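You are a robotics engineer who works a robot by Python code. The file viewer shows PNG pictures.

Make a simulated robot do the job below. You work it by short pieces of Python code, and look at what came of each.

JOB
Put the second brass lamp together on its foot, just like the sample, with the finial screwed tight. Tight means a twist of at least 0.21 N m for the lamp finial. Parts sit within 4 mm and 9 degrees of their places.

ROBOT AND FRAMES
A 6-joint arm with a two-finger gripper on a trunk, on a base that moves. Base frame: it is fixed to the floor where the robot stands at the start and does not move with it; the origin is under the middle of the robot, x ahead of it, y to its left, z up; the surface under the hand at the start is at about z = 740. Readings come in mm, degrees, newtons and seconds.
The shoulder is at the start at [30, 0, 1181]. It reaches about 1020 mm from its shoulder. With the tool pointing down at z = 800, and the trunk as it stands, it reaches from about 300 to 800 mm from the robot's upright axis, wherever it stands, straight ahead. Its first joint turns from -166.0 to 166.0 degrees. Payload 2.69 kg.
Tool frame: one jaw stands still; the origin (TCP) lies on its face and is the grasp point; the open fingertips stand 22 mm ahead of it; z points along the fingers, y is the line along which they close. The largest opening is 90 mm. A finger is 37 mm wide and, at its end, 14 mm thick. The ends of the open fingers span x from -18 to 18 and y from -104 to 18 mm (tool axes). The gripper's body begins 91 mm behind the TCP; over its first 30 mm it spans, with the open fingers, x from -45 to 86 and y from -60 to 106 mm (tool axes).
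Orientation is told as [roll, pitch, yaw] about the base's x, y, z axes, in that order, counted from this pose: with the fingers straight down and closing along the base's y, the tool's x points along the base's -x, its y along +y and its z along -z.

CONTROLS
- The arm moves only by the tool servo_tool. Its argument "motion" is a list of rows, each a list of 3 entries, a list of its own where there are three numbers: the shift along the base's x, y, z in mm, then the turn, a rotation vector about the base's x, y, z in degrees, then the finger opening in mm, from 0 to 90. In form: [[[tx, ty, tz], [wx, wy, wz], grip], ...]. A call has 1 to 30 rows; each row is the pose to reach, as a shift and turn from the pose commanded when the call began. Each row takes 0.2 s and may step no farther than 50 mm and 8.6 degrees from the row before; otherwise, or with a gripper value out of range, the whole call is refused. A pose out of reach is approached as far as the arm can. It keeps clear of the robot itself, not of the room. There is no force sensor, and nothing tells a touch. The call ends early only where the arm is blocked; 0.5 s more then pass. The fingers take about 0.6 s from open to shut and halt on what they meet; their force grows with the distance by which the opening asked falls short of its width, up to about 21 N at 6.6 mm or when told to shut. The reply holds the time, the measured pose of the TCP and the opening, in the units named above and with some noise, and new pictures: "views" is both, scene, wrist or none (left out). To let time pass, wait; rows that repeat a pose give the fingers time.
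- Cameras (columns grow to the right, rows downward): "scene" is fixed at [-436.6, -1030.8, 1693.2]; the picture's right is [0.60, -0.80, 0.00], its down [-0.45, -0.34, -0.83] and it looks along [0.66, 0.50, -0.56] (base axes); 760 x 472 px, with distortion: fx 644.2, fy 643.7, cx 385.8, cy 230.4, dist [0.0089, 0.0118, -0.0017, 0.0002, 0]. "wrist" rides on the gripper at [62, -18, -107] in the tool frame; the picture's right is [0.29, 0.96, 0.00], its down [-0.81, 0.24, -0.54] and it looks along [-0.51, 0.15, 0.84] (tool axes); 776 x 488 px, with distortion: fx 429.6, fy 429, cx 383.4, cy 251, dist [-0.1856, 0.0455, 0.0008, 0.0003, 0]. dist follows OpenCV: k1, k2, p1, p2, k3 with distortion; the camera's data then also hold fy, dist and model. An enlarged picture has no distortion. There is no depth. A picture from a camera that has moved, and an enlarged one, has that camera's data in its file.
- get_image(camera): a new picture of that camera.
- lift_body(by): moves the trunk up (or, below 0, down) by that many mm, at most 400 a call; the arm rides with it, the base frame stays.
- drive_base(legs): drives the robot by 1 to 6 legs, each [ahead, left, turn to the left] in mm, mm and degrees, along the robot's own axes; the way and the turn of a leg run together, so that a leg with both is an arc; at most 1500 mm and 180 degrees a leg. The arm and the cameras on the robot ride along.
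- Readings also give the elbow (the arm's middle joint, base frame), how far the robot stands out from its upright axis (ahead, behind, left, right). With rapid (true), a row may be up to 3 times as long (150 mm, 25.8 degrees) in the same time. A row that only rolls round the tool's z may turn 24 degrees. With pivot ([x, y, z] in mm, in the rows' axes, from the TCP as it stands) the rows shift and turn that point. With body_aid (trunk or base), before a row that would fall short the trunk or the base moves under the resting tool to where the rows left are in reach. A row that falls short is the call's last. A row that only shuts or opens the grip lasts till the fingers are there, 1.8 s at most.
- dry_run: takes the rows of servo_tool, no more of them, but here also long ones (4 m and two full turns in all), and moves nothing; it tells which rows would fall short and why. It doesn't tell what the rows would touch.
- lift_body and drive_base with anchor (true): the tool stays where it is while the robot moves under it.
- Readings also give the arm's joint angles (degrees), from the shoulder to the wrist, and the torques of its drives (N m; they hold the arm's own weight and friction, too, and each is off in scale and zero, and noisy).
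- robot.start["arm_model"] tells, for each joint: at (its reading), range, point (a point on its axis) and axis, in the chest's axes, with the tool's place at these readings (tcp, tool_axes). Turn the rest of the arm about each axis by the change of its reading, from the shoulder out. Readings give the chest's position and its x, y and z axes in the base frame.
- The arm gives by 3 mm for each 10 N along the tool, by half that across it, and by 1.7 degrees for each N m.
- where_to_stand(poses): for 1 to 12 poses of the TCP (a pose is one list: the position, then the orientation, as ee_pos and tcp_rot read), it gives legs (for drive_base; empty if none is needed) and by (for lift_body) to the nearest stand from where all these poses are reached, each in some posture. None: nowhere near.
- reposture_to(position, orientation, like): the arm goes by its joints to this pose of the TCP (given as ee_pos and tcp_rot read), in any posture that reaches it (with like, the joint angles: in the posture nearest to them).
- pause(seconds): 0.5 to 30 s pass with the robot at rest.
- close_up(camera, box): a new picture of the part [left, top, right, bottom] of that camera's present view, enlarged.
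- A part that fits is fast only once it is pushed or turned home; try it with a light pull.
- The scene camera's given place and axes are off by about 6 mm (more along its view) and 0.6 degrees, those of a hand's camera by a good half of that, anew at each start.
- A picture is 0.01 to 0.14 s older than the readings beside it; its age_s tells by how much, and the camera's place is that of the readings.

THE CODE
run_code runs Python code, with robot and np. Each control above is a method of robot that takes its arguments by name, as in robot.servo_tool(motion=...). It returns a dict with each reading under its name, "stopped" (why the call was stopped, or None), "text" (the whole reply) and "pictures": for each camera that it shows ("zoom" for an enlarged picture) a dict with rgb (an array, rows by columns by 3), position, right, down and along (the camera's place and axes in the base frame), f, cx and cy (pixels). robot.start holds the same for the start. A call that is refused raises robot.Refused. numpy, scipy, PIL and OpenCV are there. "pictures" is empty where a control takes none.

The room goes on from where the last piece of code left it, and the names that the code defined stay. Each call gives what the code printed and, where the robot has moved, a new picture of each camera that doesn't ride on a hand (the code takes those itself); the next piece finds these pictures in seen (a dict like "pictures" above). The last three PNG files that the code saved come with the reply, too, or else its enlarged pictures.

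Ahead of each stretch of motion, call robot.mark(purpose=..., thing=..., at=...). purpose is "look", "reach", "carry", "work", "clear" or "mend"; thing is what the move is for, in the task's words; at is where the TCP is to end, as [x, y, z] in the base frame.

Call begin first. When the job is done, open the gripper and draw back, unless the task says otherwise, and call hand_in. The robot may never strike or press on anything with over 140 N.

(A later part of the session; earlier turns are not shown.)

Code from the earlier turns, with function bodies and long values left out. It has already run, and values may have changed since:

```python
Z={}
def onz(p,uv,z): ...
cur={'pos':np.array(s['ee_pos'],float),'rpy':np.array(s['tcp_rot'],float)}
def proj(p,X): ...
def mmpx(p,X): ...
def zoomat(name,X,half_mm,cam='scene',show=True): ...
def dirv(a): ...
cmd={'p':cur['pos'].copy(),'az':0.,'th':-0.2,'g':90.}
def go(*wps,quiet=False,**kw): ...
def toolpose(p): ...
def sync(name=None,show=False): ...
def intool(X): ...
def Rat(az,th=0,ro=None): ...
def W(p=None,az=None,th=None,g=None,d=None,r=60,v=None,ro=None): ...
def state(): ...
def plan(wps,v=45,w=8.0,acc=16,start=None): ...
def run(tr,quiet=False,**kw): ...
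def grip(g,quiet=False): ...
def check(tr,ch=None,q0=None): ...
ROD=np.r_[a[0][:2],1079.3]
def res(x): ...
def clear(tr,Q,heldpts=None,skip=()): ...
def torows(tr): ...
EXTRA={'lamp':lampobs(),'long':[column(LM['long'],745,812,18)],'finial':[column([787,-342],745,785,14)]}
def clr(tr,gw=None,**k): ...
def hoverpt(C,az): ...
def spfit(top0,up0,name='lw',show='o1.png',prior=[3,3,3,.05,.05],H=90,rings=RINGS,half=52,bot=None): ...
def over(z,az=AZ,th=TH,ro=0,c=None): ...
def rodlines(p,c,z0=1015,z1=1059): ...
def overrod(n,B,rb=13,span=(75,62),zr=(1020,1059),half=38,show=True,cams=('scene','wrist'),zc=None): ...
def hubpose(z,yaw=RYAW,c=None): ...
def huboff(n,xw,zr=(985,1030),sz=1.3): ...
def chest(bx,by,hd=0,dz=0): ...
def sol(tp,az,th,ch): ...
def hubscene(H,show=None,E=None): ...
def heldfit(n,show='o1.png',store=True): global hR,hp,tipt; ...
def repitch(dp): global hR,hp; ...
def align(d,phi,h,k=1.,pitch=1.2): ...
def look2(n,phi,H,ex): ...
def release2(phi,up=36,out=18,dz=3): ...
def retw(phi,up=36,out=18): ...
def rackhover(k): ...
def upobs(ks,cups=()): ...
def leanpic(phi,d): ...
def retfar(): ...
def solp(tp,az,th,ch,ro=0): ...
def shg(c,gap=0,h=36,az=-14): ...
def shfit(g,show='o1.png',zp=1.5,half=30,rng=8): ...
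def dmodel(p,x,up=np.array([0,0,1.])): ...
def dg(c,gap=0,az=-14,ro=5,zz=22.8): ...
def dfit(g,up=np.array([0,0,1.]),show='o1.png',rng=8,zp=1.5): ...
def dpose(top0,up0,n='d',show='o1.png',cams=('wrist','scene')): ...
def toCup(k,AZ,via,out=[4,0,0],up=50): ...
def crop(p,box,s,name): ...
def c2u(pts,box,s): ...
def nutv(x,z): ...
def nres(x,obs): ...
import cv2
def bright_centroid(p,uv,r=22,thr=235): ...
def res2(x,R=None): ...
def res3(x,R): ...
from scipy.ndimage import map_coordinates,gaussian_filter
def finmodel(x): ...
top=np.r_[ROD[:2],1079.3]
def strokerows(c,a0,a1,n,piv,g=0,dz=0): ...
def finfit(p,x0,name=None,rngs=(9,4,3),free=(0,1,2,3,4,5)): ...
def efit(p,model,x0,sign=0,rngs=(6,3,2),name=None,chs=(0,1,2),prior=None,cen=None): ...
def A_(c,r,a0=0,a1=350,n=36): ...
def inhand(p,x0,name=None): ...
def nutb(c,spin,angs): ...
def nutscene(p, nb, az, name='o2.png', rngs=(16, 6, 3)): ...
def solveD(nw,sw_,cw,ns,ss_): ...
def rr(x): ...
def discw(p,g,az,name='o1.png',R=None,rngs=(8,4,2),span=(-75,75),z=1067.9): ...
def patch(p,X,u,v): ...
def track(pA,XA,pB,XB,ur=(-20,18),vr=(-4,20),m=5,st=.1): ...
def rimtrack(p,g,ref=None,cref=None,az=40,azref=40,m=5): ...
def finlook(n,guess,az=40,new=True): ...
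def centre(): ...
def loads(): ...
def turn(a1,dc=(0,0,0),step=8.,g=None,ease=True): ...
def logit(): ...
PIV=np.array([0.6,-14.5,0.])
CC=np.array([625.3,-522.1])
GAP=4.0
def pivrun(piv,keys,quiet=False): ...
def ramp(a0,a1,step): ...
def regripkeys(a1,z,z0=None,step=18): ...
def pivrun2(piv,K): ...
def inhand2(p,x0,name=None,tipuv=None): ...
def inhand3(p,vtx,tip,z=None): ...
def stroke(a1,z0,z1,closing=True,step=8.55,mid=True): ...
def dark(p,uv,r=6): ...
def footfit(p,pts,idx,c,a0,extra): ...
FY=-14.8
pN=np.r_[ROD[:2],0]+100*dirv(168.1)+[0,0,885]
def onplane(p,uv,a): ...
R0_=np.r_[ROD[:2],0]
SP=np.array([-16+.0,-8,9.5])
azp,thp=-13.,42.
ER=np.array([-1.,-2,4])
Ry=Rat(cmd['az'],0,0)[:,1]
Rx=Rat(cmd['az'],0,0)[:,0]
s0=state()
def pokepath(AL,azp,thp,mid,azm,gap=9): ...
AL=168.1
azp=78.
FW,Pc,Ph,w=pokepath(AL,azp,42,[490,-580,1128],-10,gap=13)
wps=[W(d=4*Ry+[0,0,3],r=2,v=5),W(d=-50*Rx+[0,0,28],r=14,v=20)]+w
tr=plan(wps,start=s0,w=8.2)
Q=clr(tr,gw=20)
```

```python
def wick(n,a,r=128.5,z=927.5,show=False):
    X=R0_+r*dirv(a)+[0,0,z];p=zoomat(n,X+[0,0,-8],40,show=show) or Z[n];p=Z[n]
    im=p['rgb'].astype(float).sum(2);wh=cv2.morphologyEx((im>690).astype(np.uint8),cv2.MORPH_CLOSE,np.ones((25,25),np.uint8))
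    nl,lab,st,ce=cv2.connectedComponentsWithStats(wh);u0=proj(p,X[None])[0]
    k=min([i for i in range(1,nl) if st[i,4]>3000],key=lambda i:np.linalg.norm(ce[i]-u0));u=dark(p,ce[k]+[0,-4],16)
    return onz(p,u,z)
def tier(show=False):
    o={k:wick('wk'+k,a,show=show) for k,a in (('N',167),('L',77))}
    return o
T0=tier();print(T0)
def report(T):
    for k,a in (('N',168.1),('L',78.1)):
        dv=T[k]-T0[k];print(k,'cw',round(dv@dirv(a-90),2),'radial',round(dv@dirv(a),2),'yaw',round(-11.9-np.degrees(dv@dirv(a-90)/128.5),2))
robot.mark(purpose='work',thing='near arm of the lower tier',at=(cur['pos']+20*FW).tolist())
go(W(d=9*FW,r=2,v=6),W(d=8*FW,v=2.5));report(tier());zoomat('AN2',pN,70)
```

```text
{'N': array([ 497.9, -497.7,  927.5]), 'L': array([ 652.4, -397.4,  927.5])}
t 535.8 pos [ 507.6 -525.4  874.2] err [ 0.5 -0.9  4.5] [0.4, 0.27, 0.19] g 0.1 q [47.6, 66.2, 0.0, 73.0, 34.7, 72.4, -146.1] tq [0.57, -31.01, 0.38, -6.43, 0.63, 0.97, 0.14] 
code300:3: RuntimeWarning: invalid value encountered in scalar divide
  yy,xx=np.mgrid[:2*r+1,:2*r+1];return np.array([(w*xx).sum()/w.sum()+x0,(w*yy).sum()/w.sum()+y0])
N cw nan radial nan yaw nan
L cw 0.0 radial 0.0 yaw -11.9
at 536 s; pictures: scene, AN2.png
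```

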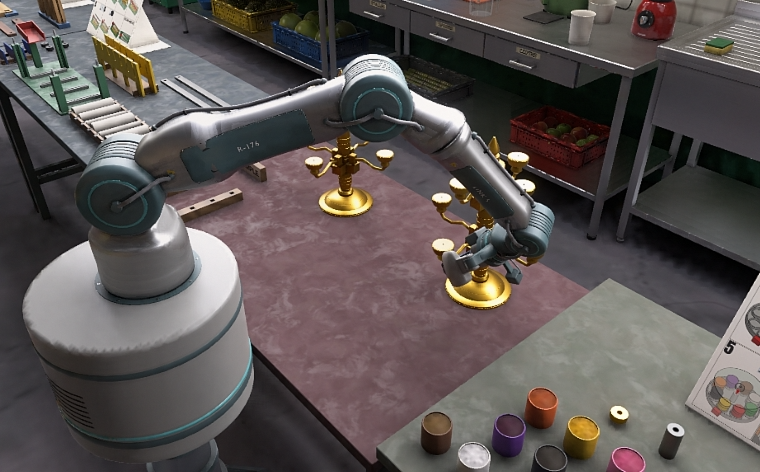

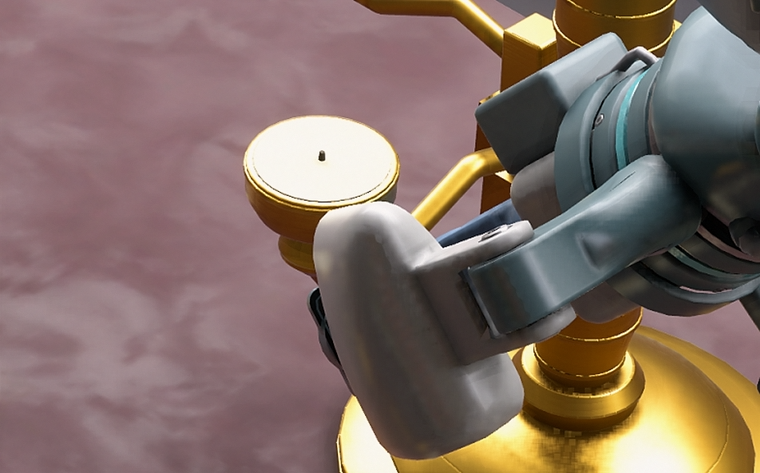

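```python
p=sync('pk1');tube=np.array([R0_+r*dirv(AL)+[0,0,z] for r,z in [(36,885),(61,892),(93,877),(106,877.2),(119,877.4),(127,885),(128,894.5),(128,926)]])
print(np.round([intool(x) for x in tube],1))
zoomat('pkz',tube[3],55,'wrist',show=False);p=Z['pkz']
im2=np.ascontiguousarray(p['rgb'].astype(np.uint8)).copy();cv2.polylines(im2,[np.round(proj(p,tube)*16).astype(np.int32)],False,(0,255,0),1,cv2.LINE_AA,4)
Pp,Rr=toolpose(p)
for x in (16,-16):
    c=Pp+Rr@np.array([x,-9,9.5]);u=proj(p,c[None])[0];cv2.circle(im2,tuple(np.round(u).astype(int)),int(8/mmpx(p,c)),(255,0,0),1)
crop(dict(rgb=im2),(0,0,776,488),2,'c1.png')
```

```text
[[-25.9 -77.8   8.3]
 [-30.5 -52.7   3.3]
 [-20.3 -20.8  14.5]
 [-20.4  -7.8  14.4]
 [-20.5   5.2  14.4]
 [-25.6  13.2   8.8]
 [-32.   14.3   1.8]
 [-53.2  14.5 -21.5]]
at 536 s; pictures: c1.png
```

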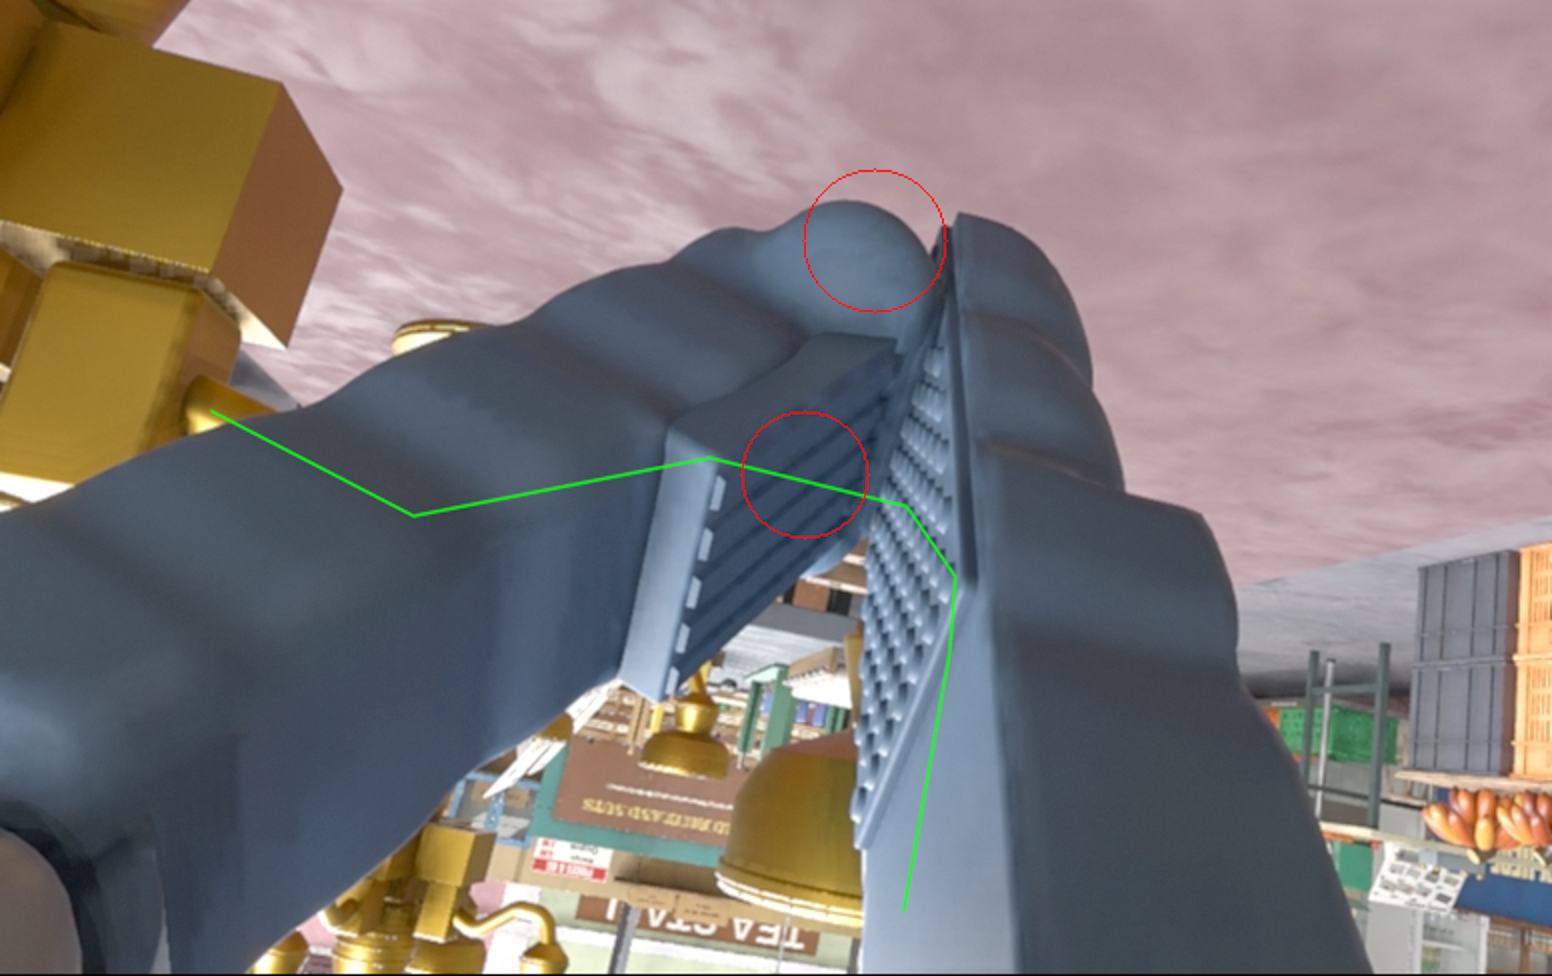

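```python
def wick(n,X,z=927.5,show=False):
    zoomat(n,X+[0,0,-8],40,show=show);p=Z[n];im=gaussian_filter(p['rgb'].astype(float).sum(2),2);u0=proj(p,X[None])[0].round().astype(int)
    big=cv2.morphologyEx(im,cv2.MORPH_BLACKHAT,cv2.getStructuringElement(cv2.MORPH_ELLIPSE,(25,25)))
    s=big[u0[1]-40:u0[1]+40,u0[0]-70:u0[0]+70];j,i=np.unravel_index(s.argmax(),s.shape)
    return onz(p,dark(p,(u0[0]-70+i,u0[1]-40+j),16),z)
def tier(show=False): return {k:wick('wk'+k,T0[k]+2*dirv(a-90),show=show) for k,a in (('N',168),('L',78))}
report(tier())
go(W(d=5*FW),v=2.5);report(tier());zoomat('AN2',pN,70)
```

```text
N cw -0.0 radial -0.0 yaw -11.9
L cw -0.0 radial 0.02 yaw -11.9
t 536.4 pos [ 506.9 -520.1  875.5] err [-1.2 -0.5  5.9] [0.27, 0.21, 0.23] g 0.1 q [47.4, 65.9, 0.0, 73.7, 34.9, 71.9, -146.2] tq [-0.54, -30.95, 1.37, -5.61, 0.76, 1.03, -0.04] 
N cw 1.54 radial -0.85 yaw -12.59
L cw -0.0 radial 0.01 yaw -11.9
at 536 s; pictures: scene, AN2.png
```

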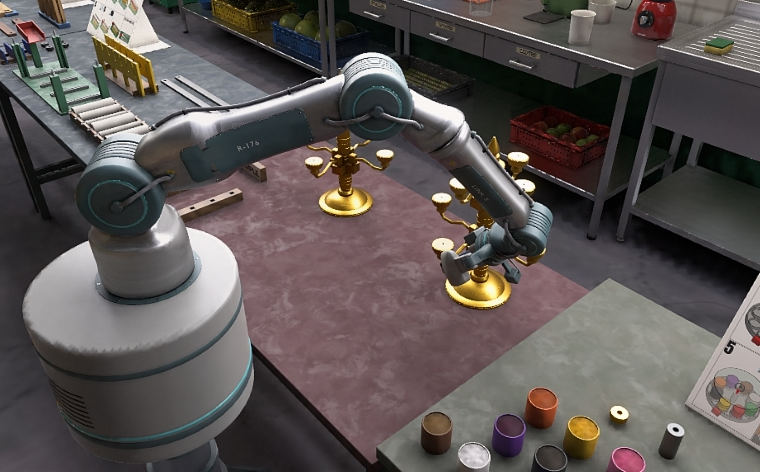

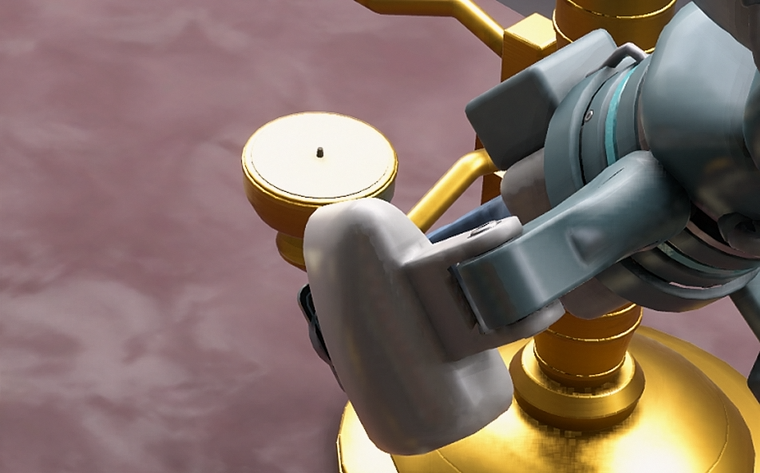

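```python
go(W(d=6*FW),v=2.5);report(tier());zoomat('AN2',pN,70)
```

```text
t 537.2 pos [ 508.  -515.6  875. ] err [-1.3 -1.9  5.4] [0.37, 0.25, 0.33] g 0.1 q [47.1, 65.6, 0.0, 74.6, 35.3, 71.4, -146.4] tq [-1.18, -30.23, 0.67, -5.57, 0.85, 0.9, 0.22] 
N cw 8.33 radial -4.28 yaw -15.62
L cw 0.04 radial 0.01 yaw -11.92
at 537 s; pictures: scene, AN2.png
```

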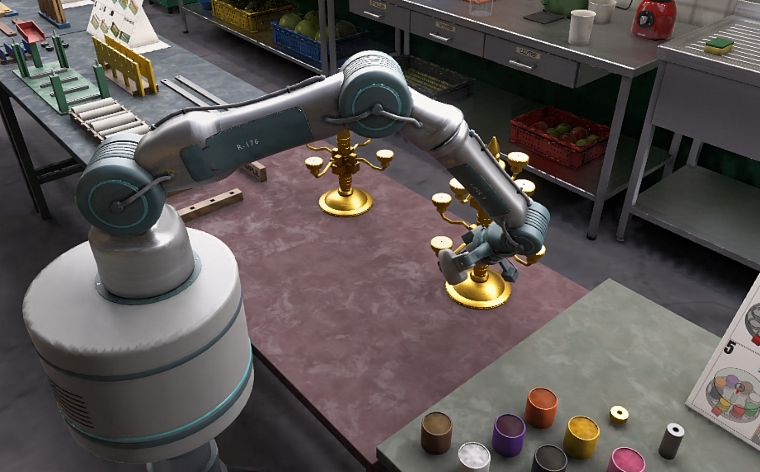

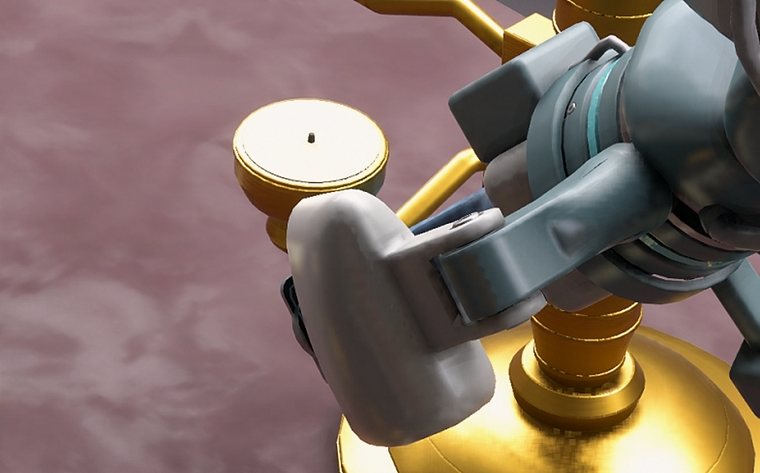

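```python
def tier(show=False): return {k:wick('wk'+k,T0[k]+o*dirv(a-90)+o2*dirv(30),show=show) for k,a,o,o2 in (('N',168,7,4),('L',78,2,0))}
go(W(d=4.5*FW+[0,0,-1.5]),v=2.5);report(tier());zoomat('AN2',pN,70);zoomat('pkz',R0_+35*dirv(AL)+[0,0,870],40,'wrist')
```

```text
t 538.0 pos [ 510.3 -510.7  873.5] err [-0.  -1.4  5.4] [0.34, 0.36, 0.21] g 0.1 q [46.6, 65.4, 0.0, 75.3, 35.6, 70.8, -146.5] tq [-1.91, -30.34, 1.04, -6.03, 1.25, 0.96, 0.1] 
N cw 13.64 radial -5.56 yaw -17.98
L cw 2.51 radial 0.06 yaw -13.02
at 538 s; pictures: scene, AN2.png, pkz.png
```

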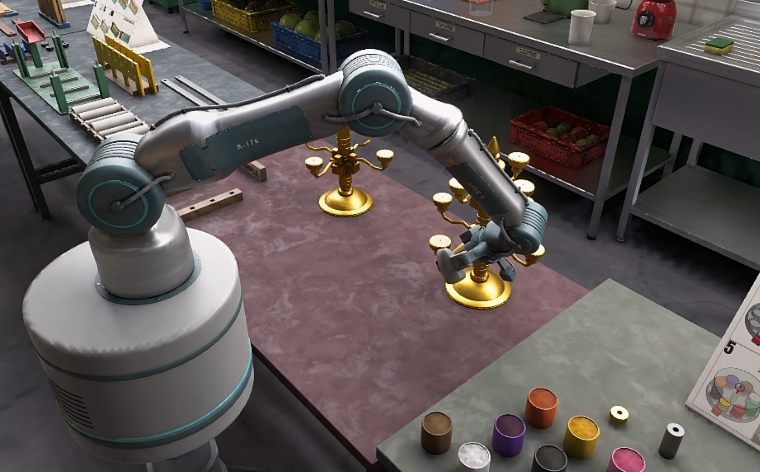

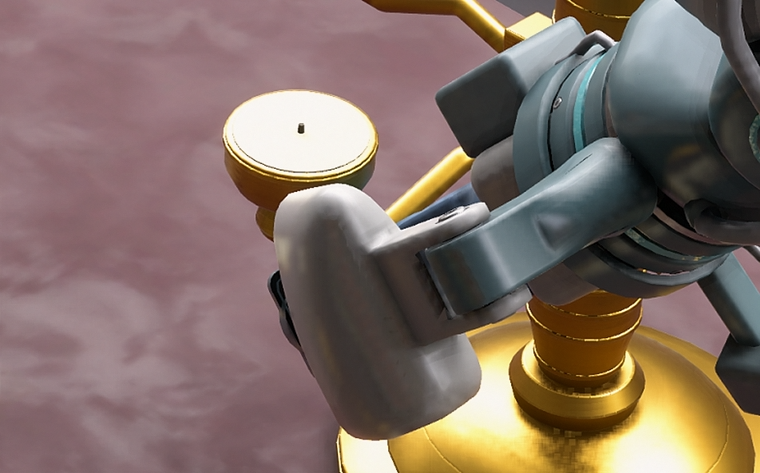

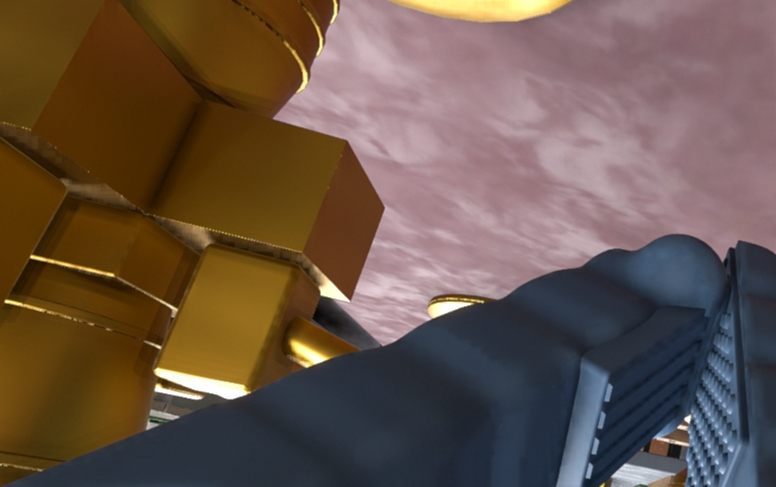

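```python
def tier(show=False): return {k:wick('wk'+k,T0[k]+o*dirv(a-90)+o2*dirv(30),show=show) for k,a,o,o2 in (('N',168,12,7),('L',78,5,0))}
go(W(d=3.3*FW+[0,0,-.5]),v=2.5);report(tier());zoomat('AN2',pN,70)
print('upper far',wick('wkU',R0_+83*dirv(-13.8)+[0,0,1055.5],1055.5),'before',onz(Z['L1'],dark(Z['L1'],(492,87)),1055.5))
```

```text
t 538.6 pos [ 510.6 -506.7  872.5] err [-0.3 -0.6  4.8] [0.31, 0.3, 0.25] g 0.1 q [46.4, 65.3, 0.0, 75.6, 35.8, 70.5, -146.5] tq [-1.59, -30.65, 1.22, -5.41, 1.01, 0.92, 0.03] 
N cw 18.42 radial -6.02 yaw -20.11
L cw 7.77 radial 0.03 yaw -15.37
upper far [ 706.6 -549.3 1055.5] before [ 708.  -544.4 1055.5]
at 539 s; pictures: scene, AN2.png
```

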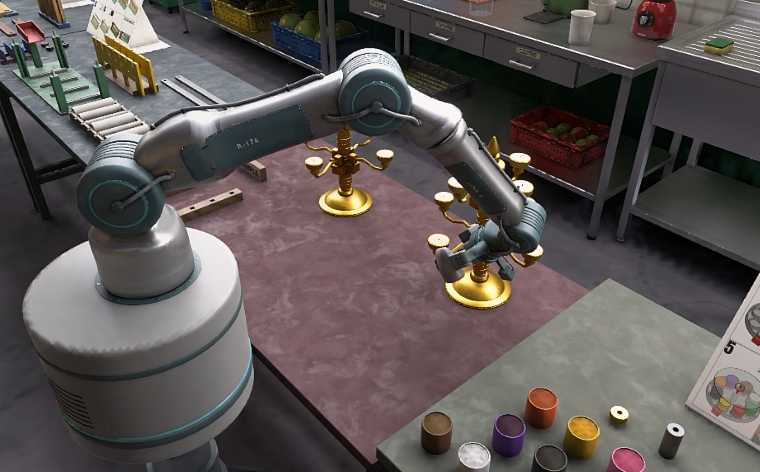

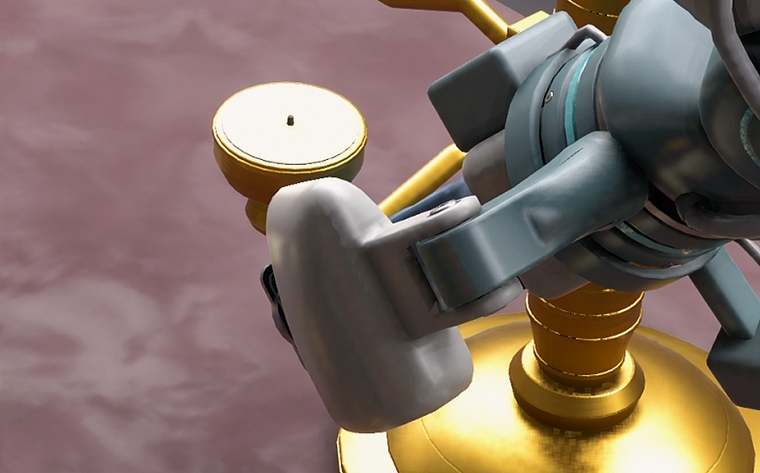

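```python
wps=[W(d=-20*FW+[0,0,-1],r=8,v=6),W(d=-30*FW+[0,0,25],r=25,v=25),W(p=[492,-592,1010],th=25,r=60),W(p=[505,-590,1095],th=0,az=78,g=30,v=35)]
tr=plan(wps);Q=clr(tr,gw=20);clear(tr[6:],Q[6:]);print(np.round(tr[:,:6]))
```

```text
rows 12 err 0.0 min [  39.6   36.9    0.    70.3   -0.2   60.3 -146.6] max [  49.4   67.     0.    82.7   35.8   74.4 -117.5] step [2.2 6.  0.  2.6 5.5 2.8 4.8]
clearances under 40 mm: {('lamp', 'fingers'): (-23, 0), ('lamp', 'body'): (33, 2), ('up', 'body'): (33, 5), ('up', 'fingers'): (32, 10)}
clearances under 40 mm: {('up', 'fingers'): (32, 4)}
[[ 510. -512.  867.   78.   42.    0.]
 [ 509. -517.  867.   78.   42.    0.]
 [ 506. -527.  869.   78.   42.    0.]
 [ 503. -545.  884.   78.   42.    0.]
 [ 499. -562.  914.   78.   39.    0.]
 [ 496. -575.  956.   78.   33.    0.]
 [ 494. -586.  997.   78.   26.    2.]
 [ 496. -591. 1029.   78.   19.    8.]
 [ 498. -591. 1052.   78.   13.   15.]
 [ 502. -591. 1073.   78.    7.   22.]
 [ 504. -590. 1088.   78.    2.   28.]
 [ 505. -590. 1095.   78.    0.   30.]]
at 539 s; pictures: none, as the robot has not moved
```

```python
UY=-17.1;CR=R0_+83.3*dirv(UY-90)+[0,0,1045]
azu=UY+90;Hu=CR+dirv(azu+90)*(22.5+8)+[0,0,57]-ER
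wps=[W(d=-20*FW+[0,0,-1],r=8,v=6),W(d=-30*FW+[0,0,25],r=25,v=25),W(p=[490,-592,1010],th=25,r=60),W(p=[505,-592,1108],th=0,az=azu,g=10,v=38,r=45),W(p=Hu,g=62,v=22)]
tr=plan(wps);Q=clr(tr,gw=20);clear(tr[6:],Q[6:])
robot.mark(purpose='clear',thing='near arm of the lower tier',at=(Hu+ER).tolist())
run(tr);sync('u0',True)
zoomat('L1',np.r_[ROD[:2],990],135);zoomat('F1',np.r_[ROD[:2],752],62,show=False);crop(Z['F1'],(40,40,720,472),2,'c1.png')
```

```text
rows 14 err 0.0 min [  36.2   38.2    0.    67.8   -0.2   62.9 -146.6] max [  49.4   67.     0.    81.    35.8   74.5 -109.1] step [2.7 6.  0.  4.5 5.8 2.8 6.5]
clearances under 40 mm: {('lamp', 'fingers'): (-23, 0), ('lamp', 'body'): (33, 2), ('up', 'body'): (34, 5), ('up', 'fingers'): (16, 13), ('disc', 'fingers'): (32, 13)}
clearances under 40 mm: {('up', 'fingers'): (16, 7), ('disc', 'fingers'): (32, 7)}
t 541.8 pos [ 570.8 -595.9 1101.9] err [-0.6 -2.7  3.9] [0.44, 0.2, 0.21] g 62.0 q [36.8, 44.6, 0.0, 67.3, 0.4, 68.3, -110.0] tq [0.46, -30.15, 0.77, -8.58, 0.06, -0.15, -0.01]
at 542 s; pictures: scene, u0.png, L1.png, c1.png
```

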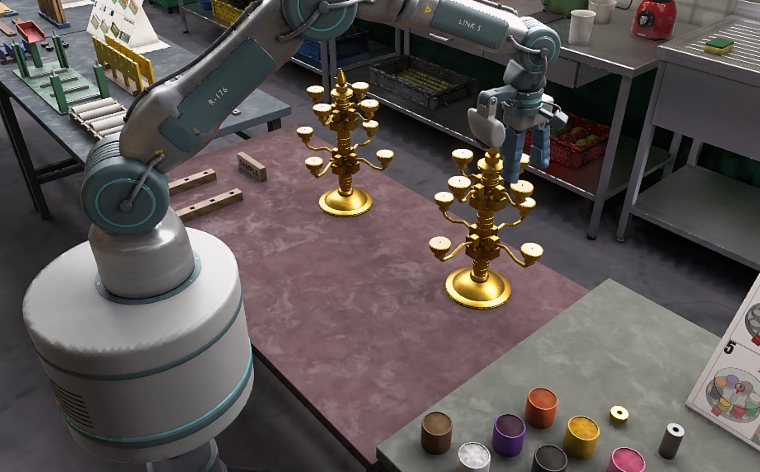

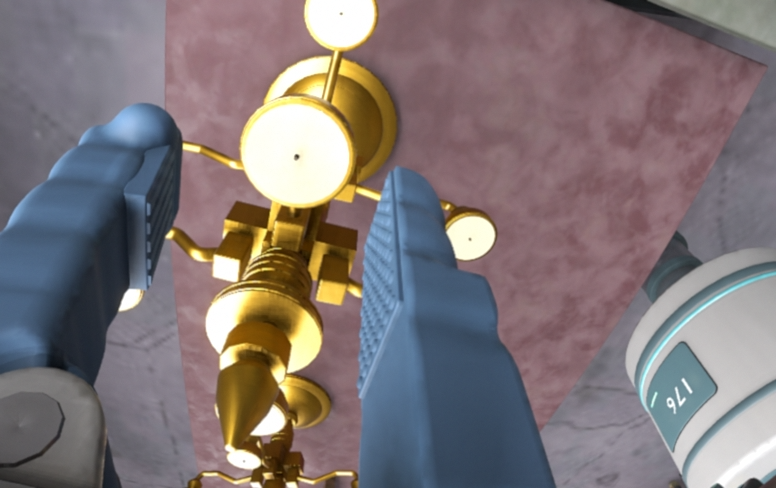

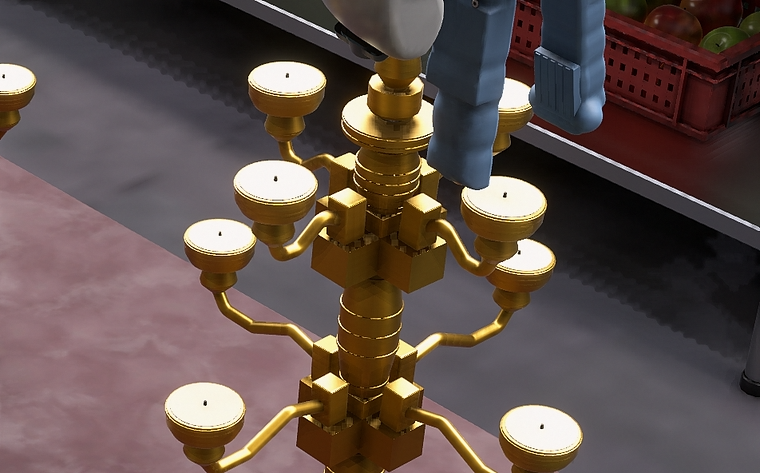

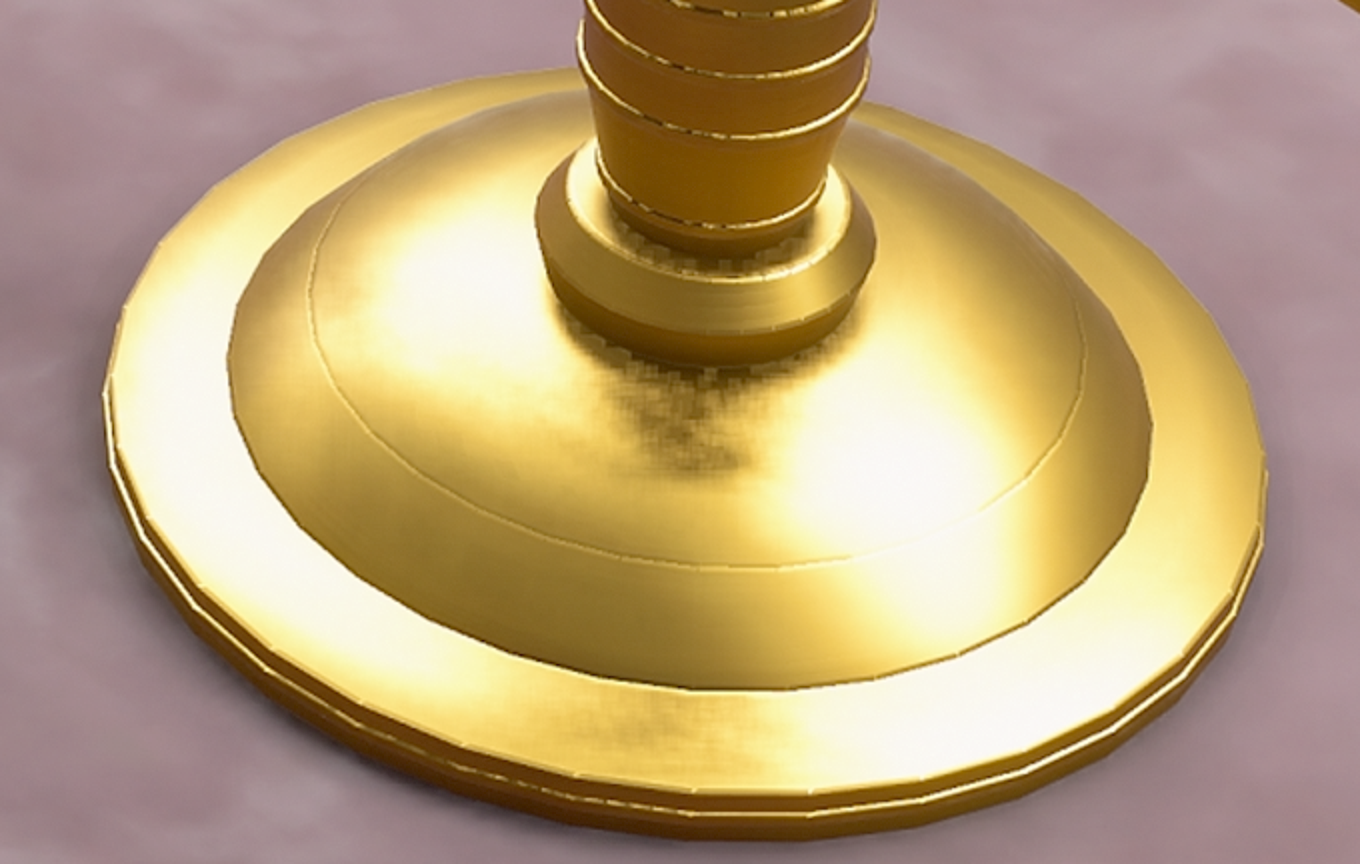

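```python
def cups(keys,yl=-15.3,yu=-16,verbose=True):
    out={}
    for k in keys:
        r,z,y=(83.,1056.2,yu) if k[0]=='U' else (128.,928.7,yl);i='FLNR'.index(k[1])
        X=wick('wk',np.r_[ROD[:2],z]+r*dirv(y+90*i),z);a=FY+90*i;dv=X-(np.r_[ROD[:2],z]+r*dirv(a));out[k]=X
        if verbose: print(k,np.round(X[:2],1),'ccw',round(dv@dirv(a+90),1),'radial',round(dv@dirv(a),1))
    for t in 'UL':
        for a,b,o in (('L','R',90),('F','N',0)):
            if t+a in out and t+b in out:
                v=out[t+a]-out[t+b];print(t,a+b,'yaw',round(np.degrees(np.arctan2(v[1],v[0]))-o,2),'half',round(np.linalg.norm(v)/2,1),'mid',np.round((out[t+a]+out[t+b])[:2]/2,1))
    return out
C1=cups(['UL','UR','UN','LL','LR','LN','LF'],yu=-17)
```

```text
UL [ 649.1 -443.2] ccw -3.4 radial 2.1
UR [ 600.  -606.1] ccw -2.4 radial 2.0
UN [ 541.9 -499.3] ccw -3.4 radial 2.9
LL [ 658.4 -400. ] ccw -1.4 radial 1.2
LR [ 590.5 -650.7] ccw -0.2 radial 2.5
LN [ 498.7 -489.7] ccw -1.7 radial 2.1
LF [ 749.7 -558.2] ccw -0.4 radial 2.1
U LR yaw -16.78 half 85.1 mid [ 624.5 -524.6]
L LR yaw -15.17 half 129.9 mid [ 624.5 -525.3]
L FN yaw -15.27 half 130.1 mid [ 624.2 -523.9]
at 542 s; pictures: 1432_zoom.png, 1433_zoom.png, 1434_zoom.png
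```

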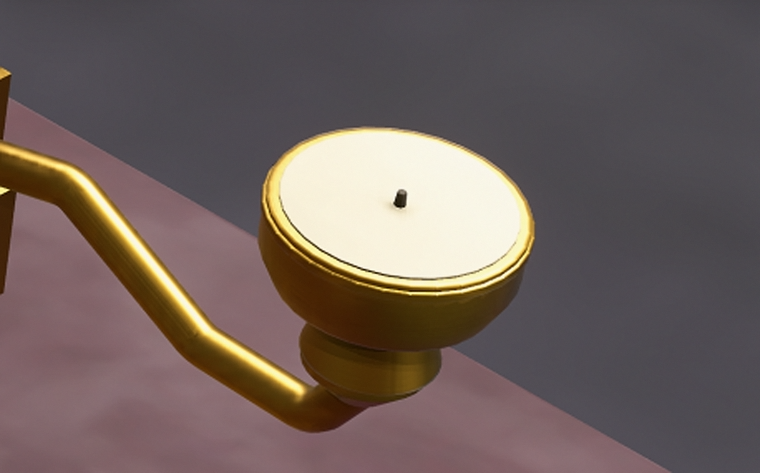

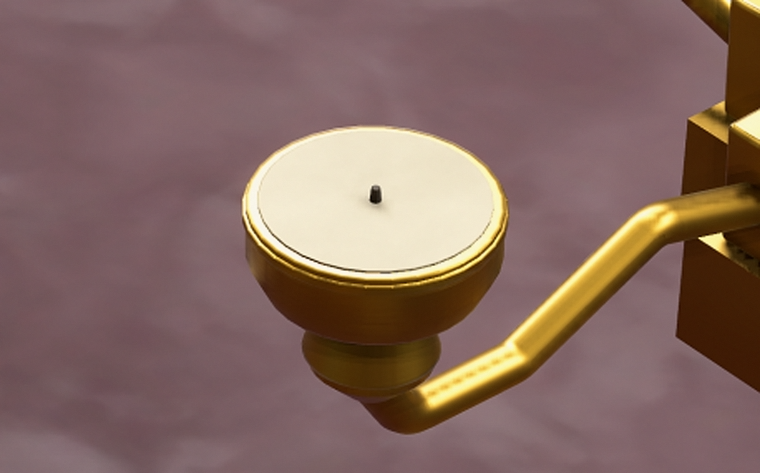

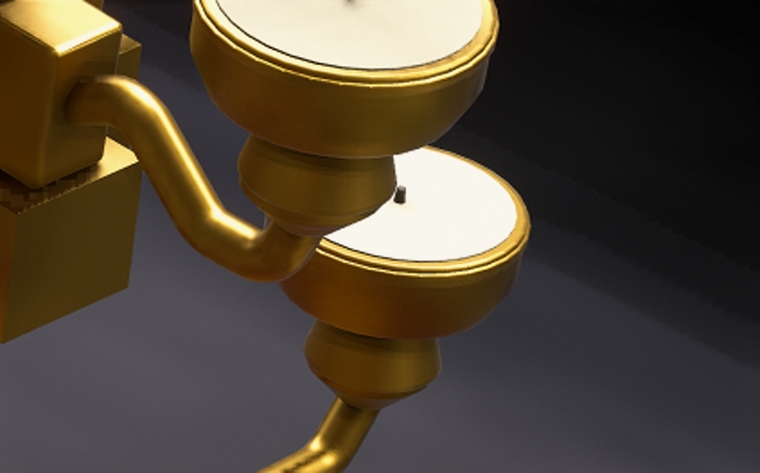

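```python
w=Z['u0'];X=onz(w,dark(w,(297,157),4),1056.2);it=intool(X);print(X,it)
Rt=Rat(cmd['az'],0,0);Yt=Rt[:,1]
gap=-it[1]-22.5-1.3;print('gap',gap)
dl=Rt@np.array([it[0]-2,-(gap-3),0])
robot.mark(purpose='reach',thing='right cup of the upper tier',at=(cur['pos']+dl+[0,0,-41]).tolist())
go(W(d=dl*.5+[0,0,-20],r=10),W(d=dl*.5+[0,0,-21],v=10),v=14);sync('u1',True)
w=Z['u1'];zoomat('u1s',CR,45)
```

```text
[ 601.8 -606.8 1056.2] [  1.7 -33.1  45.5]
gap 9.302689091331555
t 543.0 pos [ 577.3 -596.7 1060.7] err [-0.3 -1.9  3.7] [0.39, 0.11, 0.2] g 62.0 q [36.6, 47.4, 0.0, 68.3, 0.5, 64.4, -109.8] tq [-0.39, -30.41, 1.18, -8.22, -0.02, -0.22, 0.01]
at 543 s; pictures: scene, u1.png, u1s.png
```

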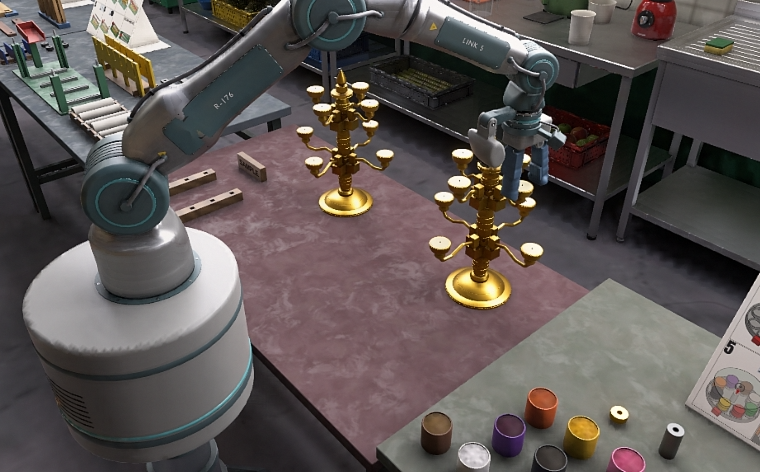

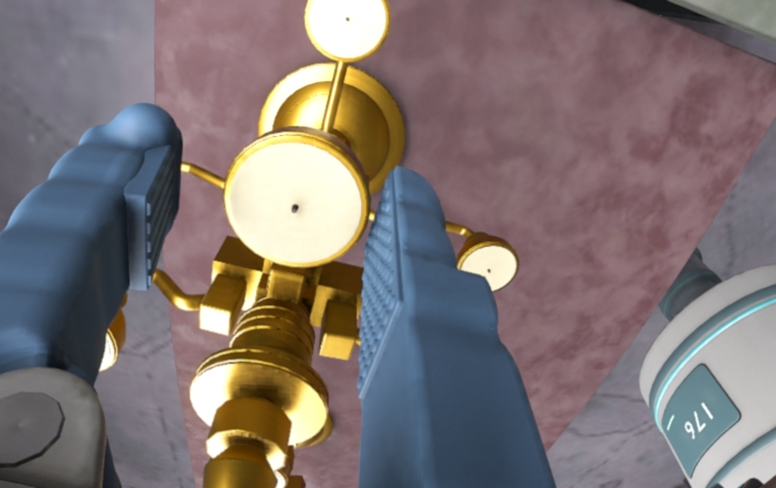

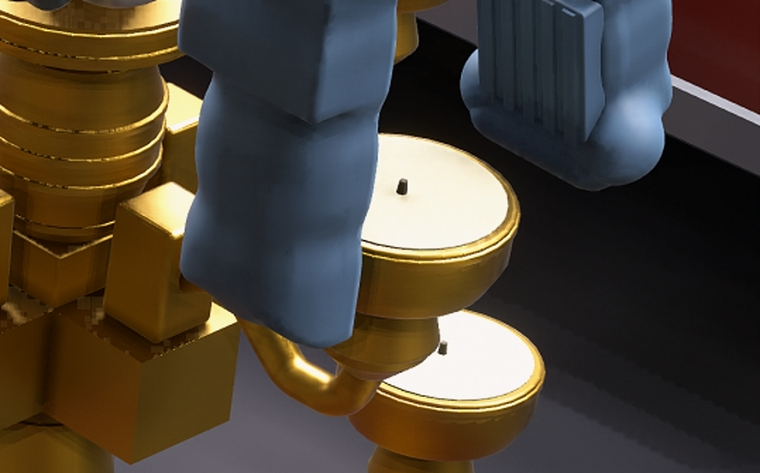

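```python
robot.mark(purpose='work',thing='right cup of the upper tier',at=(cur['pos']-9*Yt).tolist())
go(W(d=-6.5*Yt),v=2.5);cups(['UN','UR','LL'],yu=-16);zoomat('u1s',CR,45)
```

```text
t 543.9 pos [ 582.6 -599.5 1060.1] err [-1.2 -2.8  3.1] [0.46, 0.21, 0.11] g 62.0 q [36.4, 48.6, 0.0, 66.2, 0.4, 65.5, -109.6] tq [-0.19, -30.42, 1.14, -8.17, 0.14, -0.46, 0.1] 
UN [ 541.8 -500.4] ccw -2.3 radial 2.7
UR [ 603.2 -606.2] ccw 0.7 radial 1.3
LL [ 658.5 -400. ] ccw -1.4 radial 1.2
at 544 s; pictures: scene, u1s.png
```

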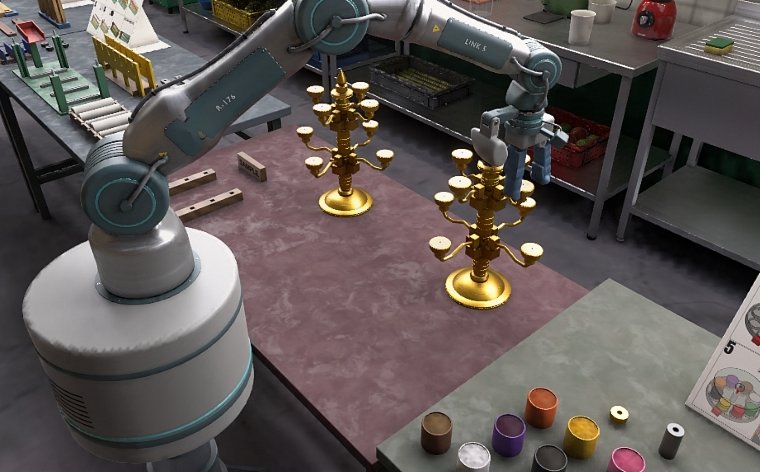

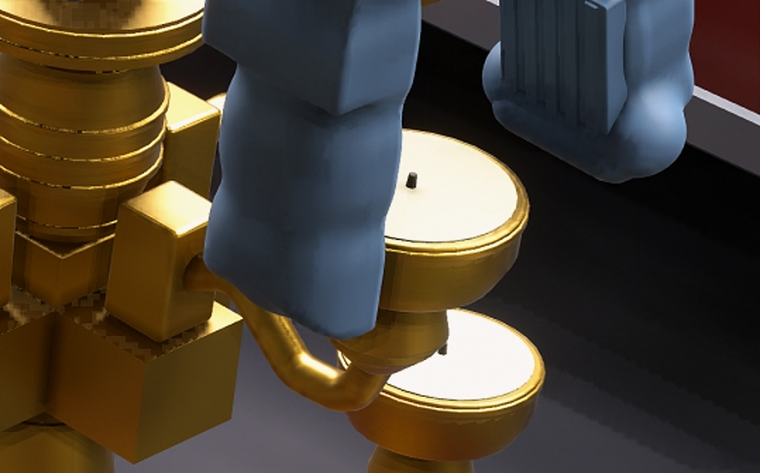

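```python
go(W(d=-2.2*Yt),v=2.5);cups(['UN','UR','LL'],yu=-15);zoomat('u1s',CR,45)
```

```text
t 544.4 pos [ 585.9 -597.9 1061.7] err [ 0.1 -0.6  4.7] [0.48, 0.15, 0.1] g 62.0 q [36.3, 48.8, 0.0, 65.7, 0.4, 65.7, -109.5] tq [-0.81, -30.2, 1.02, -8.25, 0.09, -0.4, 0.01] 
UN [ 541.9 -501. ] ccw -1.8 radial 2.4
UR [ 605.8 -605.7] ccw 3.1 radial 0.1
LL [ 658.4 -400. ] ccw -1.4 radial 1.2
at 544 s; pictures: scene, u1s.png
```

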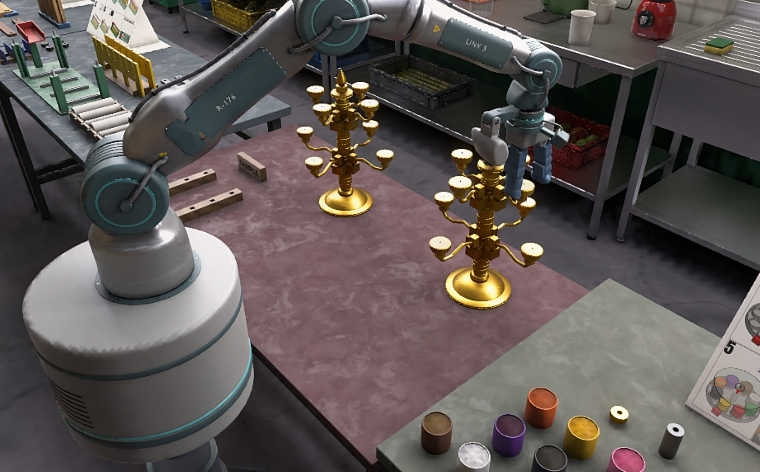

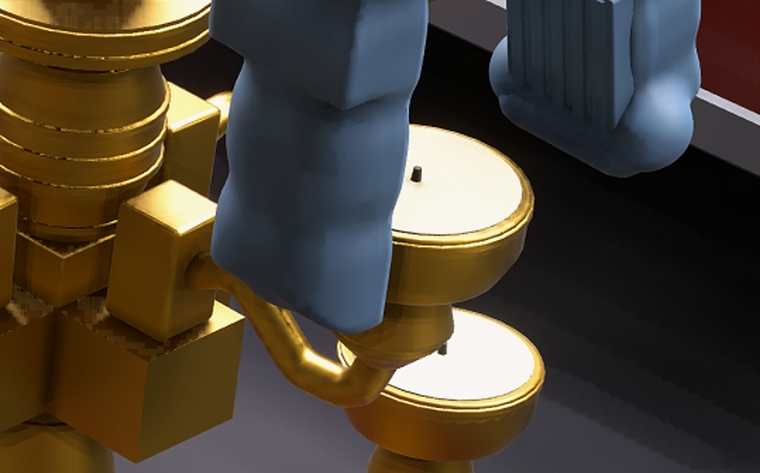

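```python
go(W(d=-1.5*Yt),v=2.5);cups(['UN','UR','LL'],yu=-15);zoomat('u1s',CR,45)
```

```text
t 545.0 pos [ 586.9 -599.4 1061.7] err [-0.3 -1.6  4.7] [0.46, 0.09, 0.15] g 62.0 q [36.3, 49.1, 0.0, 65.1, 0.5, 65.9, -109.5] tq [0.49, -30.17, 1.06, -8.11, 0.05, -0.46, -0.03] 
UN [ 541.2 -503. ] ccw 0.4 radial 2.6
UR [ 608.4 -606.1] ccw 5.7 radial -0.2
LL [ 658.3 -399.9] ccw -1.2 radial 1.2
at 545 s; pictures: scene, u1s.png
```

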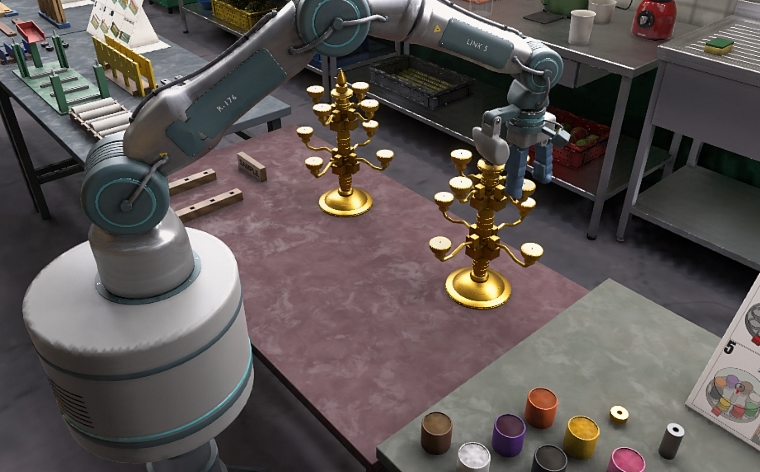

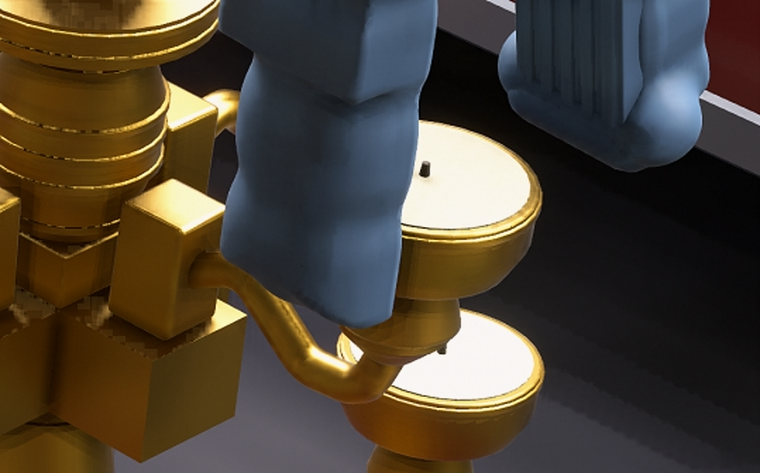

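```python
az=136;P2=PIV+[0,-GAP,0];Pg=lambda z,gap:np.r_[CC,z]-Rat(az,0,0)@(PIV+[0,-gap,0])
wps=[W(d=9*Yt,r=3,v=4),W(d=[0,0,40],r=20,v=20),W(p=[590,-570,1150],az=100,g=50,r=35),W(p=Pg(1158,6),az=az,g=42,r=18,v=30),W(p=Pg(1108,4),r=10,v=18),W(p=Pg(1091,1.8),g=37,v=8)]
tr=plan(wps);Q=clr(tr);print(np.round(tr[:,:6]));print(robot.dry_run(motion=torows(tr))['text'])
```

```text
rows 19 err 0.0 min [  30.1   42.8    0.    62.    -0.1   64.1 -166.4] max [  36.1   48.9    0.    67.6   -0.1   75.  -108.8] step [0.6 1.3 0.  1.6 0.  2.7 7. ]
clearances under 40 mm: {('hubU', 'fingers'): (34, 0), ('up', 'fingers'): (-22, 1), ('disc', 'fingers'): (-2, 18), ('short', 'fingers'): (-1, 18), ('fin', 'box'): (34, 0), ('fin', 'fingers'): (-15, 18), ('rod', 'fingers'): (-6, 17)}
[[ 584. -597. 1057.   73.    0.   62.]
 [ 579. -595. 1058.   73.    0.   62.]
 [ 579. -595. 1074.   73.    0.   62.]
 [ 579. -594. 1098.   75.    0.   61.]
 [ 582. -587. 1114.   81.    0.   58.]
 [ 585. -580. 1129.   89.    0.   55.]
 [ 589. -573. 1143.   97.    0.   52.]
 [ 592. -567. 1150.  103.    0.   49.]
 [ 595. -562. 1152.  108.    0.   48.]
 [ 598. -557. 1153.  114.    0.   47.]
 [ 601. -553. 1154.  119.    0.   46.]
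 [ 604. -548. 1155.  124.    0.   45.]
 [ 607. -543. 1156.  129.    0.   44.]
 [ 609. -538. 1157.  134.    0.   42.]
 [ 611. -536. 1139.  136.    0.   42.]
 [ 612. -535. 1122.  136.    0.   42.]
 [ 612. -535. 1107.  136.    0.   41.]
 [ 613. -534. 1098.  136.    0.   39.]
 [ 614. -533. 1091.  136.    0.   37.]]
every row is in reach
at 545 s; pictures: scene
```

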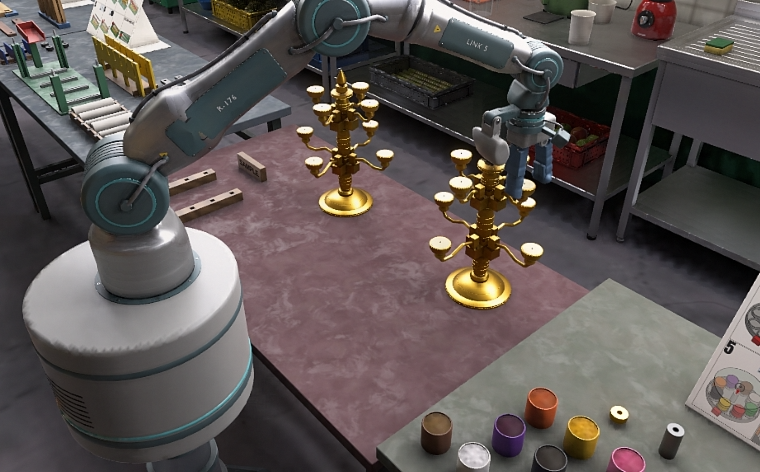

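```python
robot.mark(purpose='reach',thing='finial',at=(Pg(1095,0)).tolist())
run(tr);logit()
zoomat('r2s',top+[0,0,5],24);zoomat('r2w',top+[0,0,0],42,'wrist')
C2=cups(['UL','UR','UN','LL','LR','LN','LF'],yu=-14.5)
```

```text
t 549.3 pos [ 611.7 -534.2 1095.3] err [-1.8 -0.8  4.3] [0.21, 0.86, 0.09] g 36.6 q [30.4, 45.3, 0.0, 67.0, -0.3, 68.4, -166.4] tq [0.44, -29.94, 1.13, -8.1, -0.04, -0.23, 0.06] 
az 136.0 centre cmd [ 624.  -523.4 1091. ] meas [ 622.2 -524.2 1095.2] errR [0.2 0.9 0.1] {'Ft1': -0.6, 'Ft5': 0.3, 'Fr': 0.7, 'Fz': np.float64(-0.2), 'T7': 0.06}
UL [ 645.4 -442.3] ccw 0.4 radial 2.0
UR [ 604.8 -607.5] ccw 2.5 radial 2.2
UN [ 541. -503.] ccw 0.4 radial 2.8
LL [ 658.2 -399.9] ccw -1.2 radial 1.2
LR [ 590.7 -650.7] ccw 0.0 radial 2.5
LN [ 498.6 -490. ] ccw -1.4 radial 2.2
LF [ 749.7 -558.6] ccw -0.8 radial 2.2
U LR yaw -13.8 half 85.1 mid [ 625.1 -524.9]
L LR yaw -15.06 half 129.8 mid [ 624.5 -525.3]
L FN yaw -15.28 half 130.2 mid [ 624.1 -524.3]
at 549 s; pictures: scene, r2s.png, r2w.png
```

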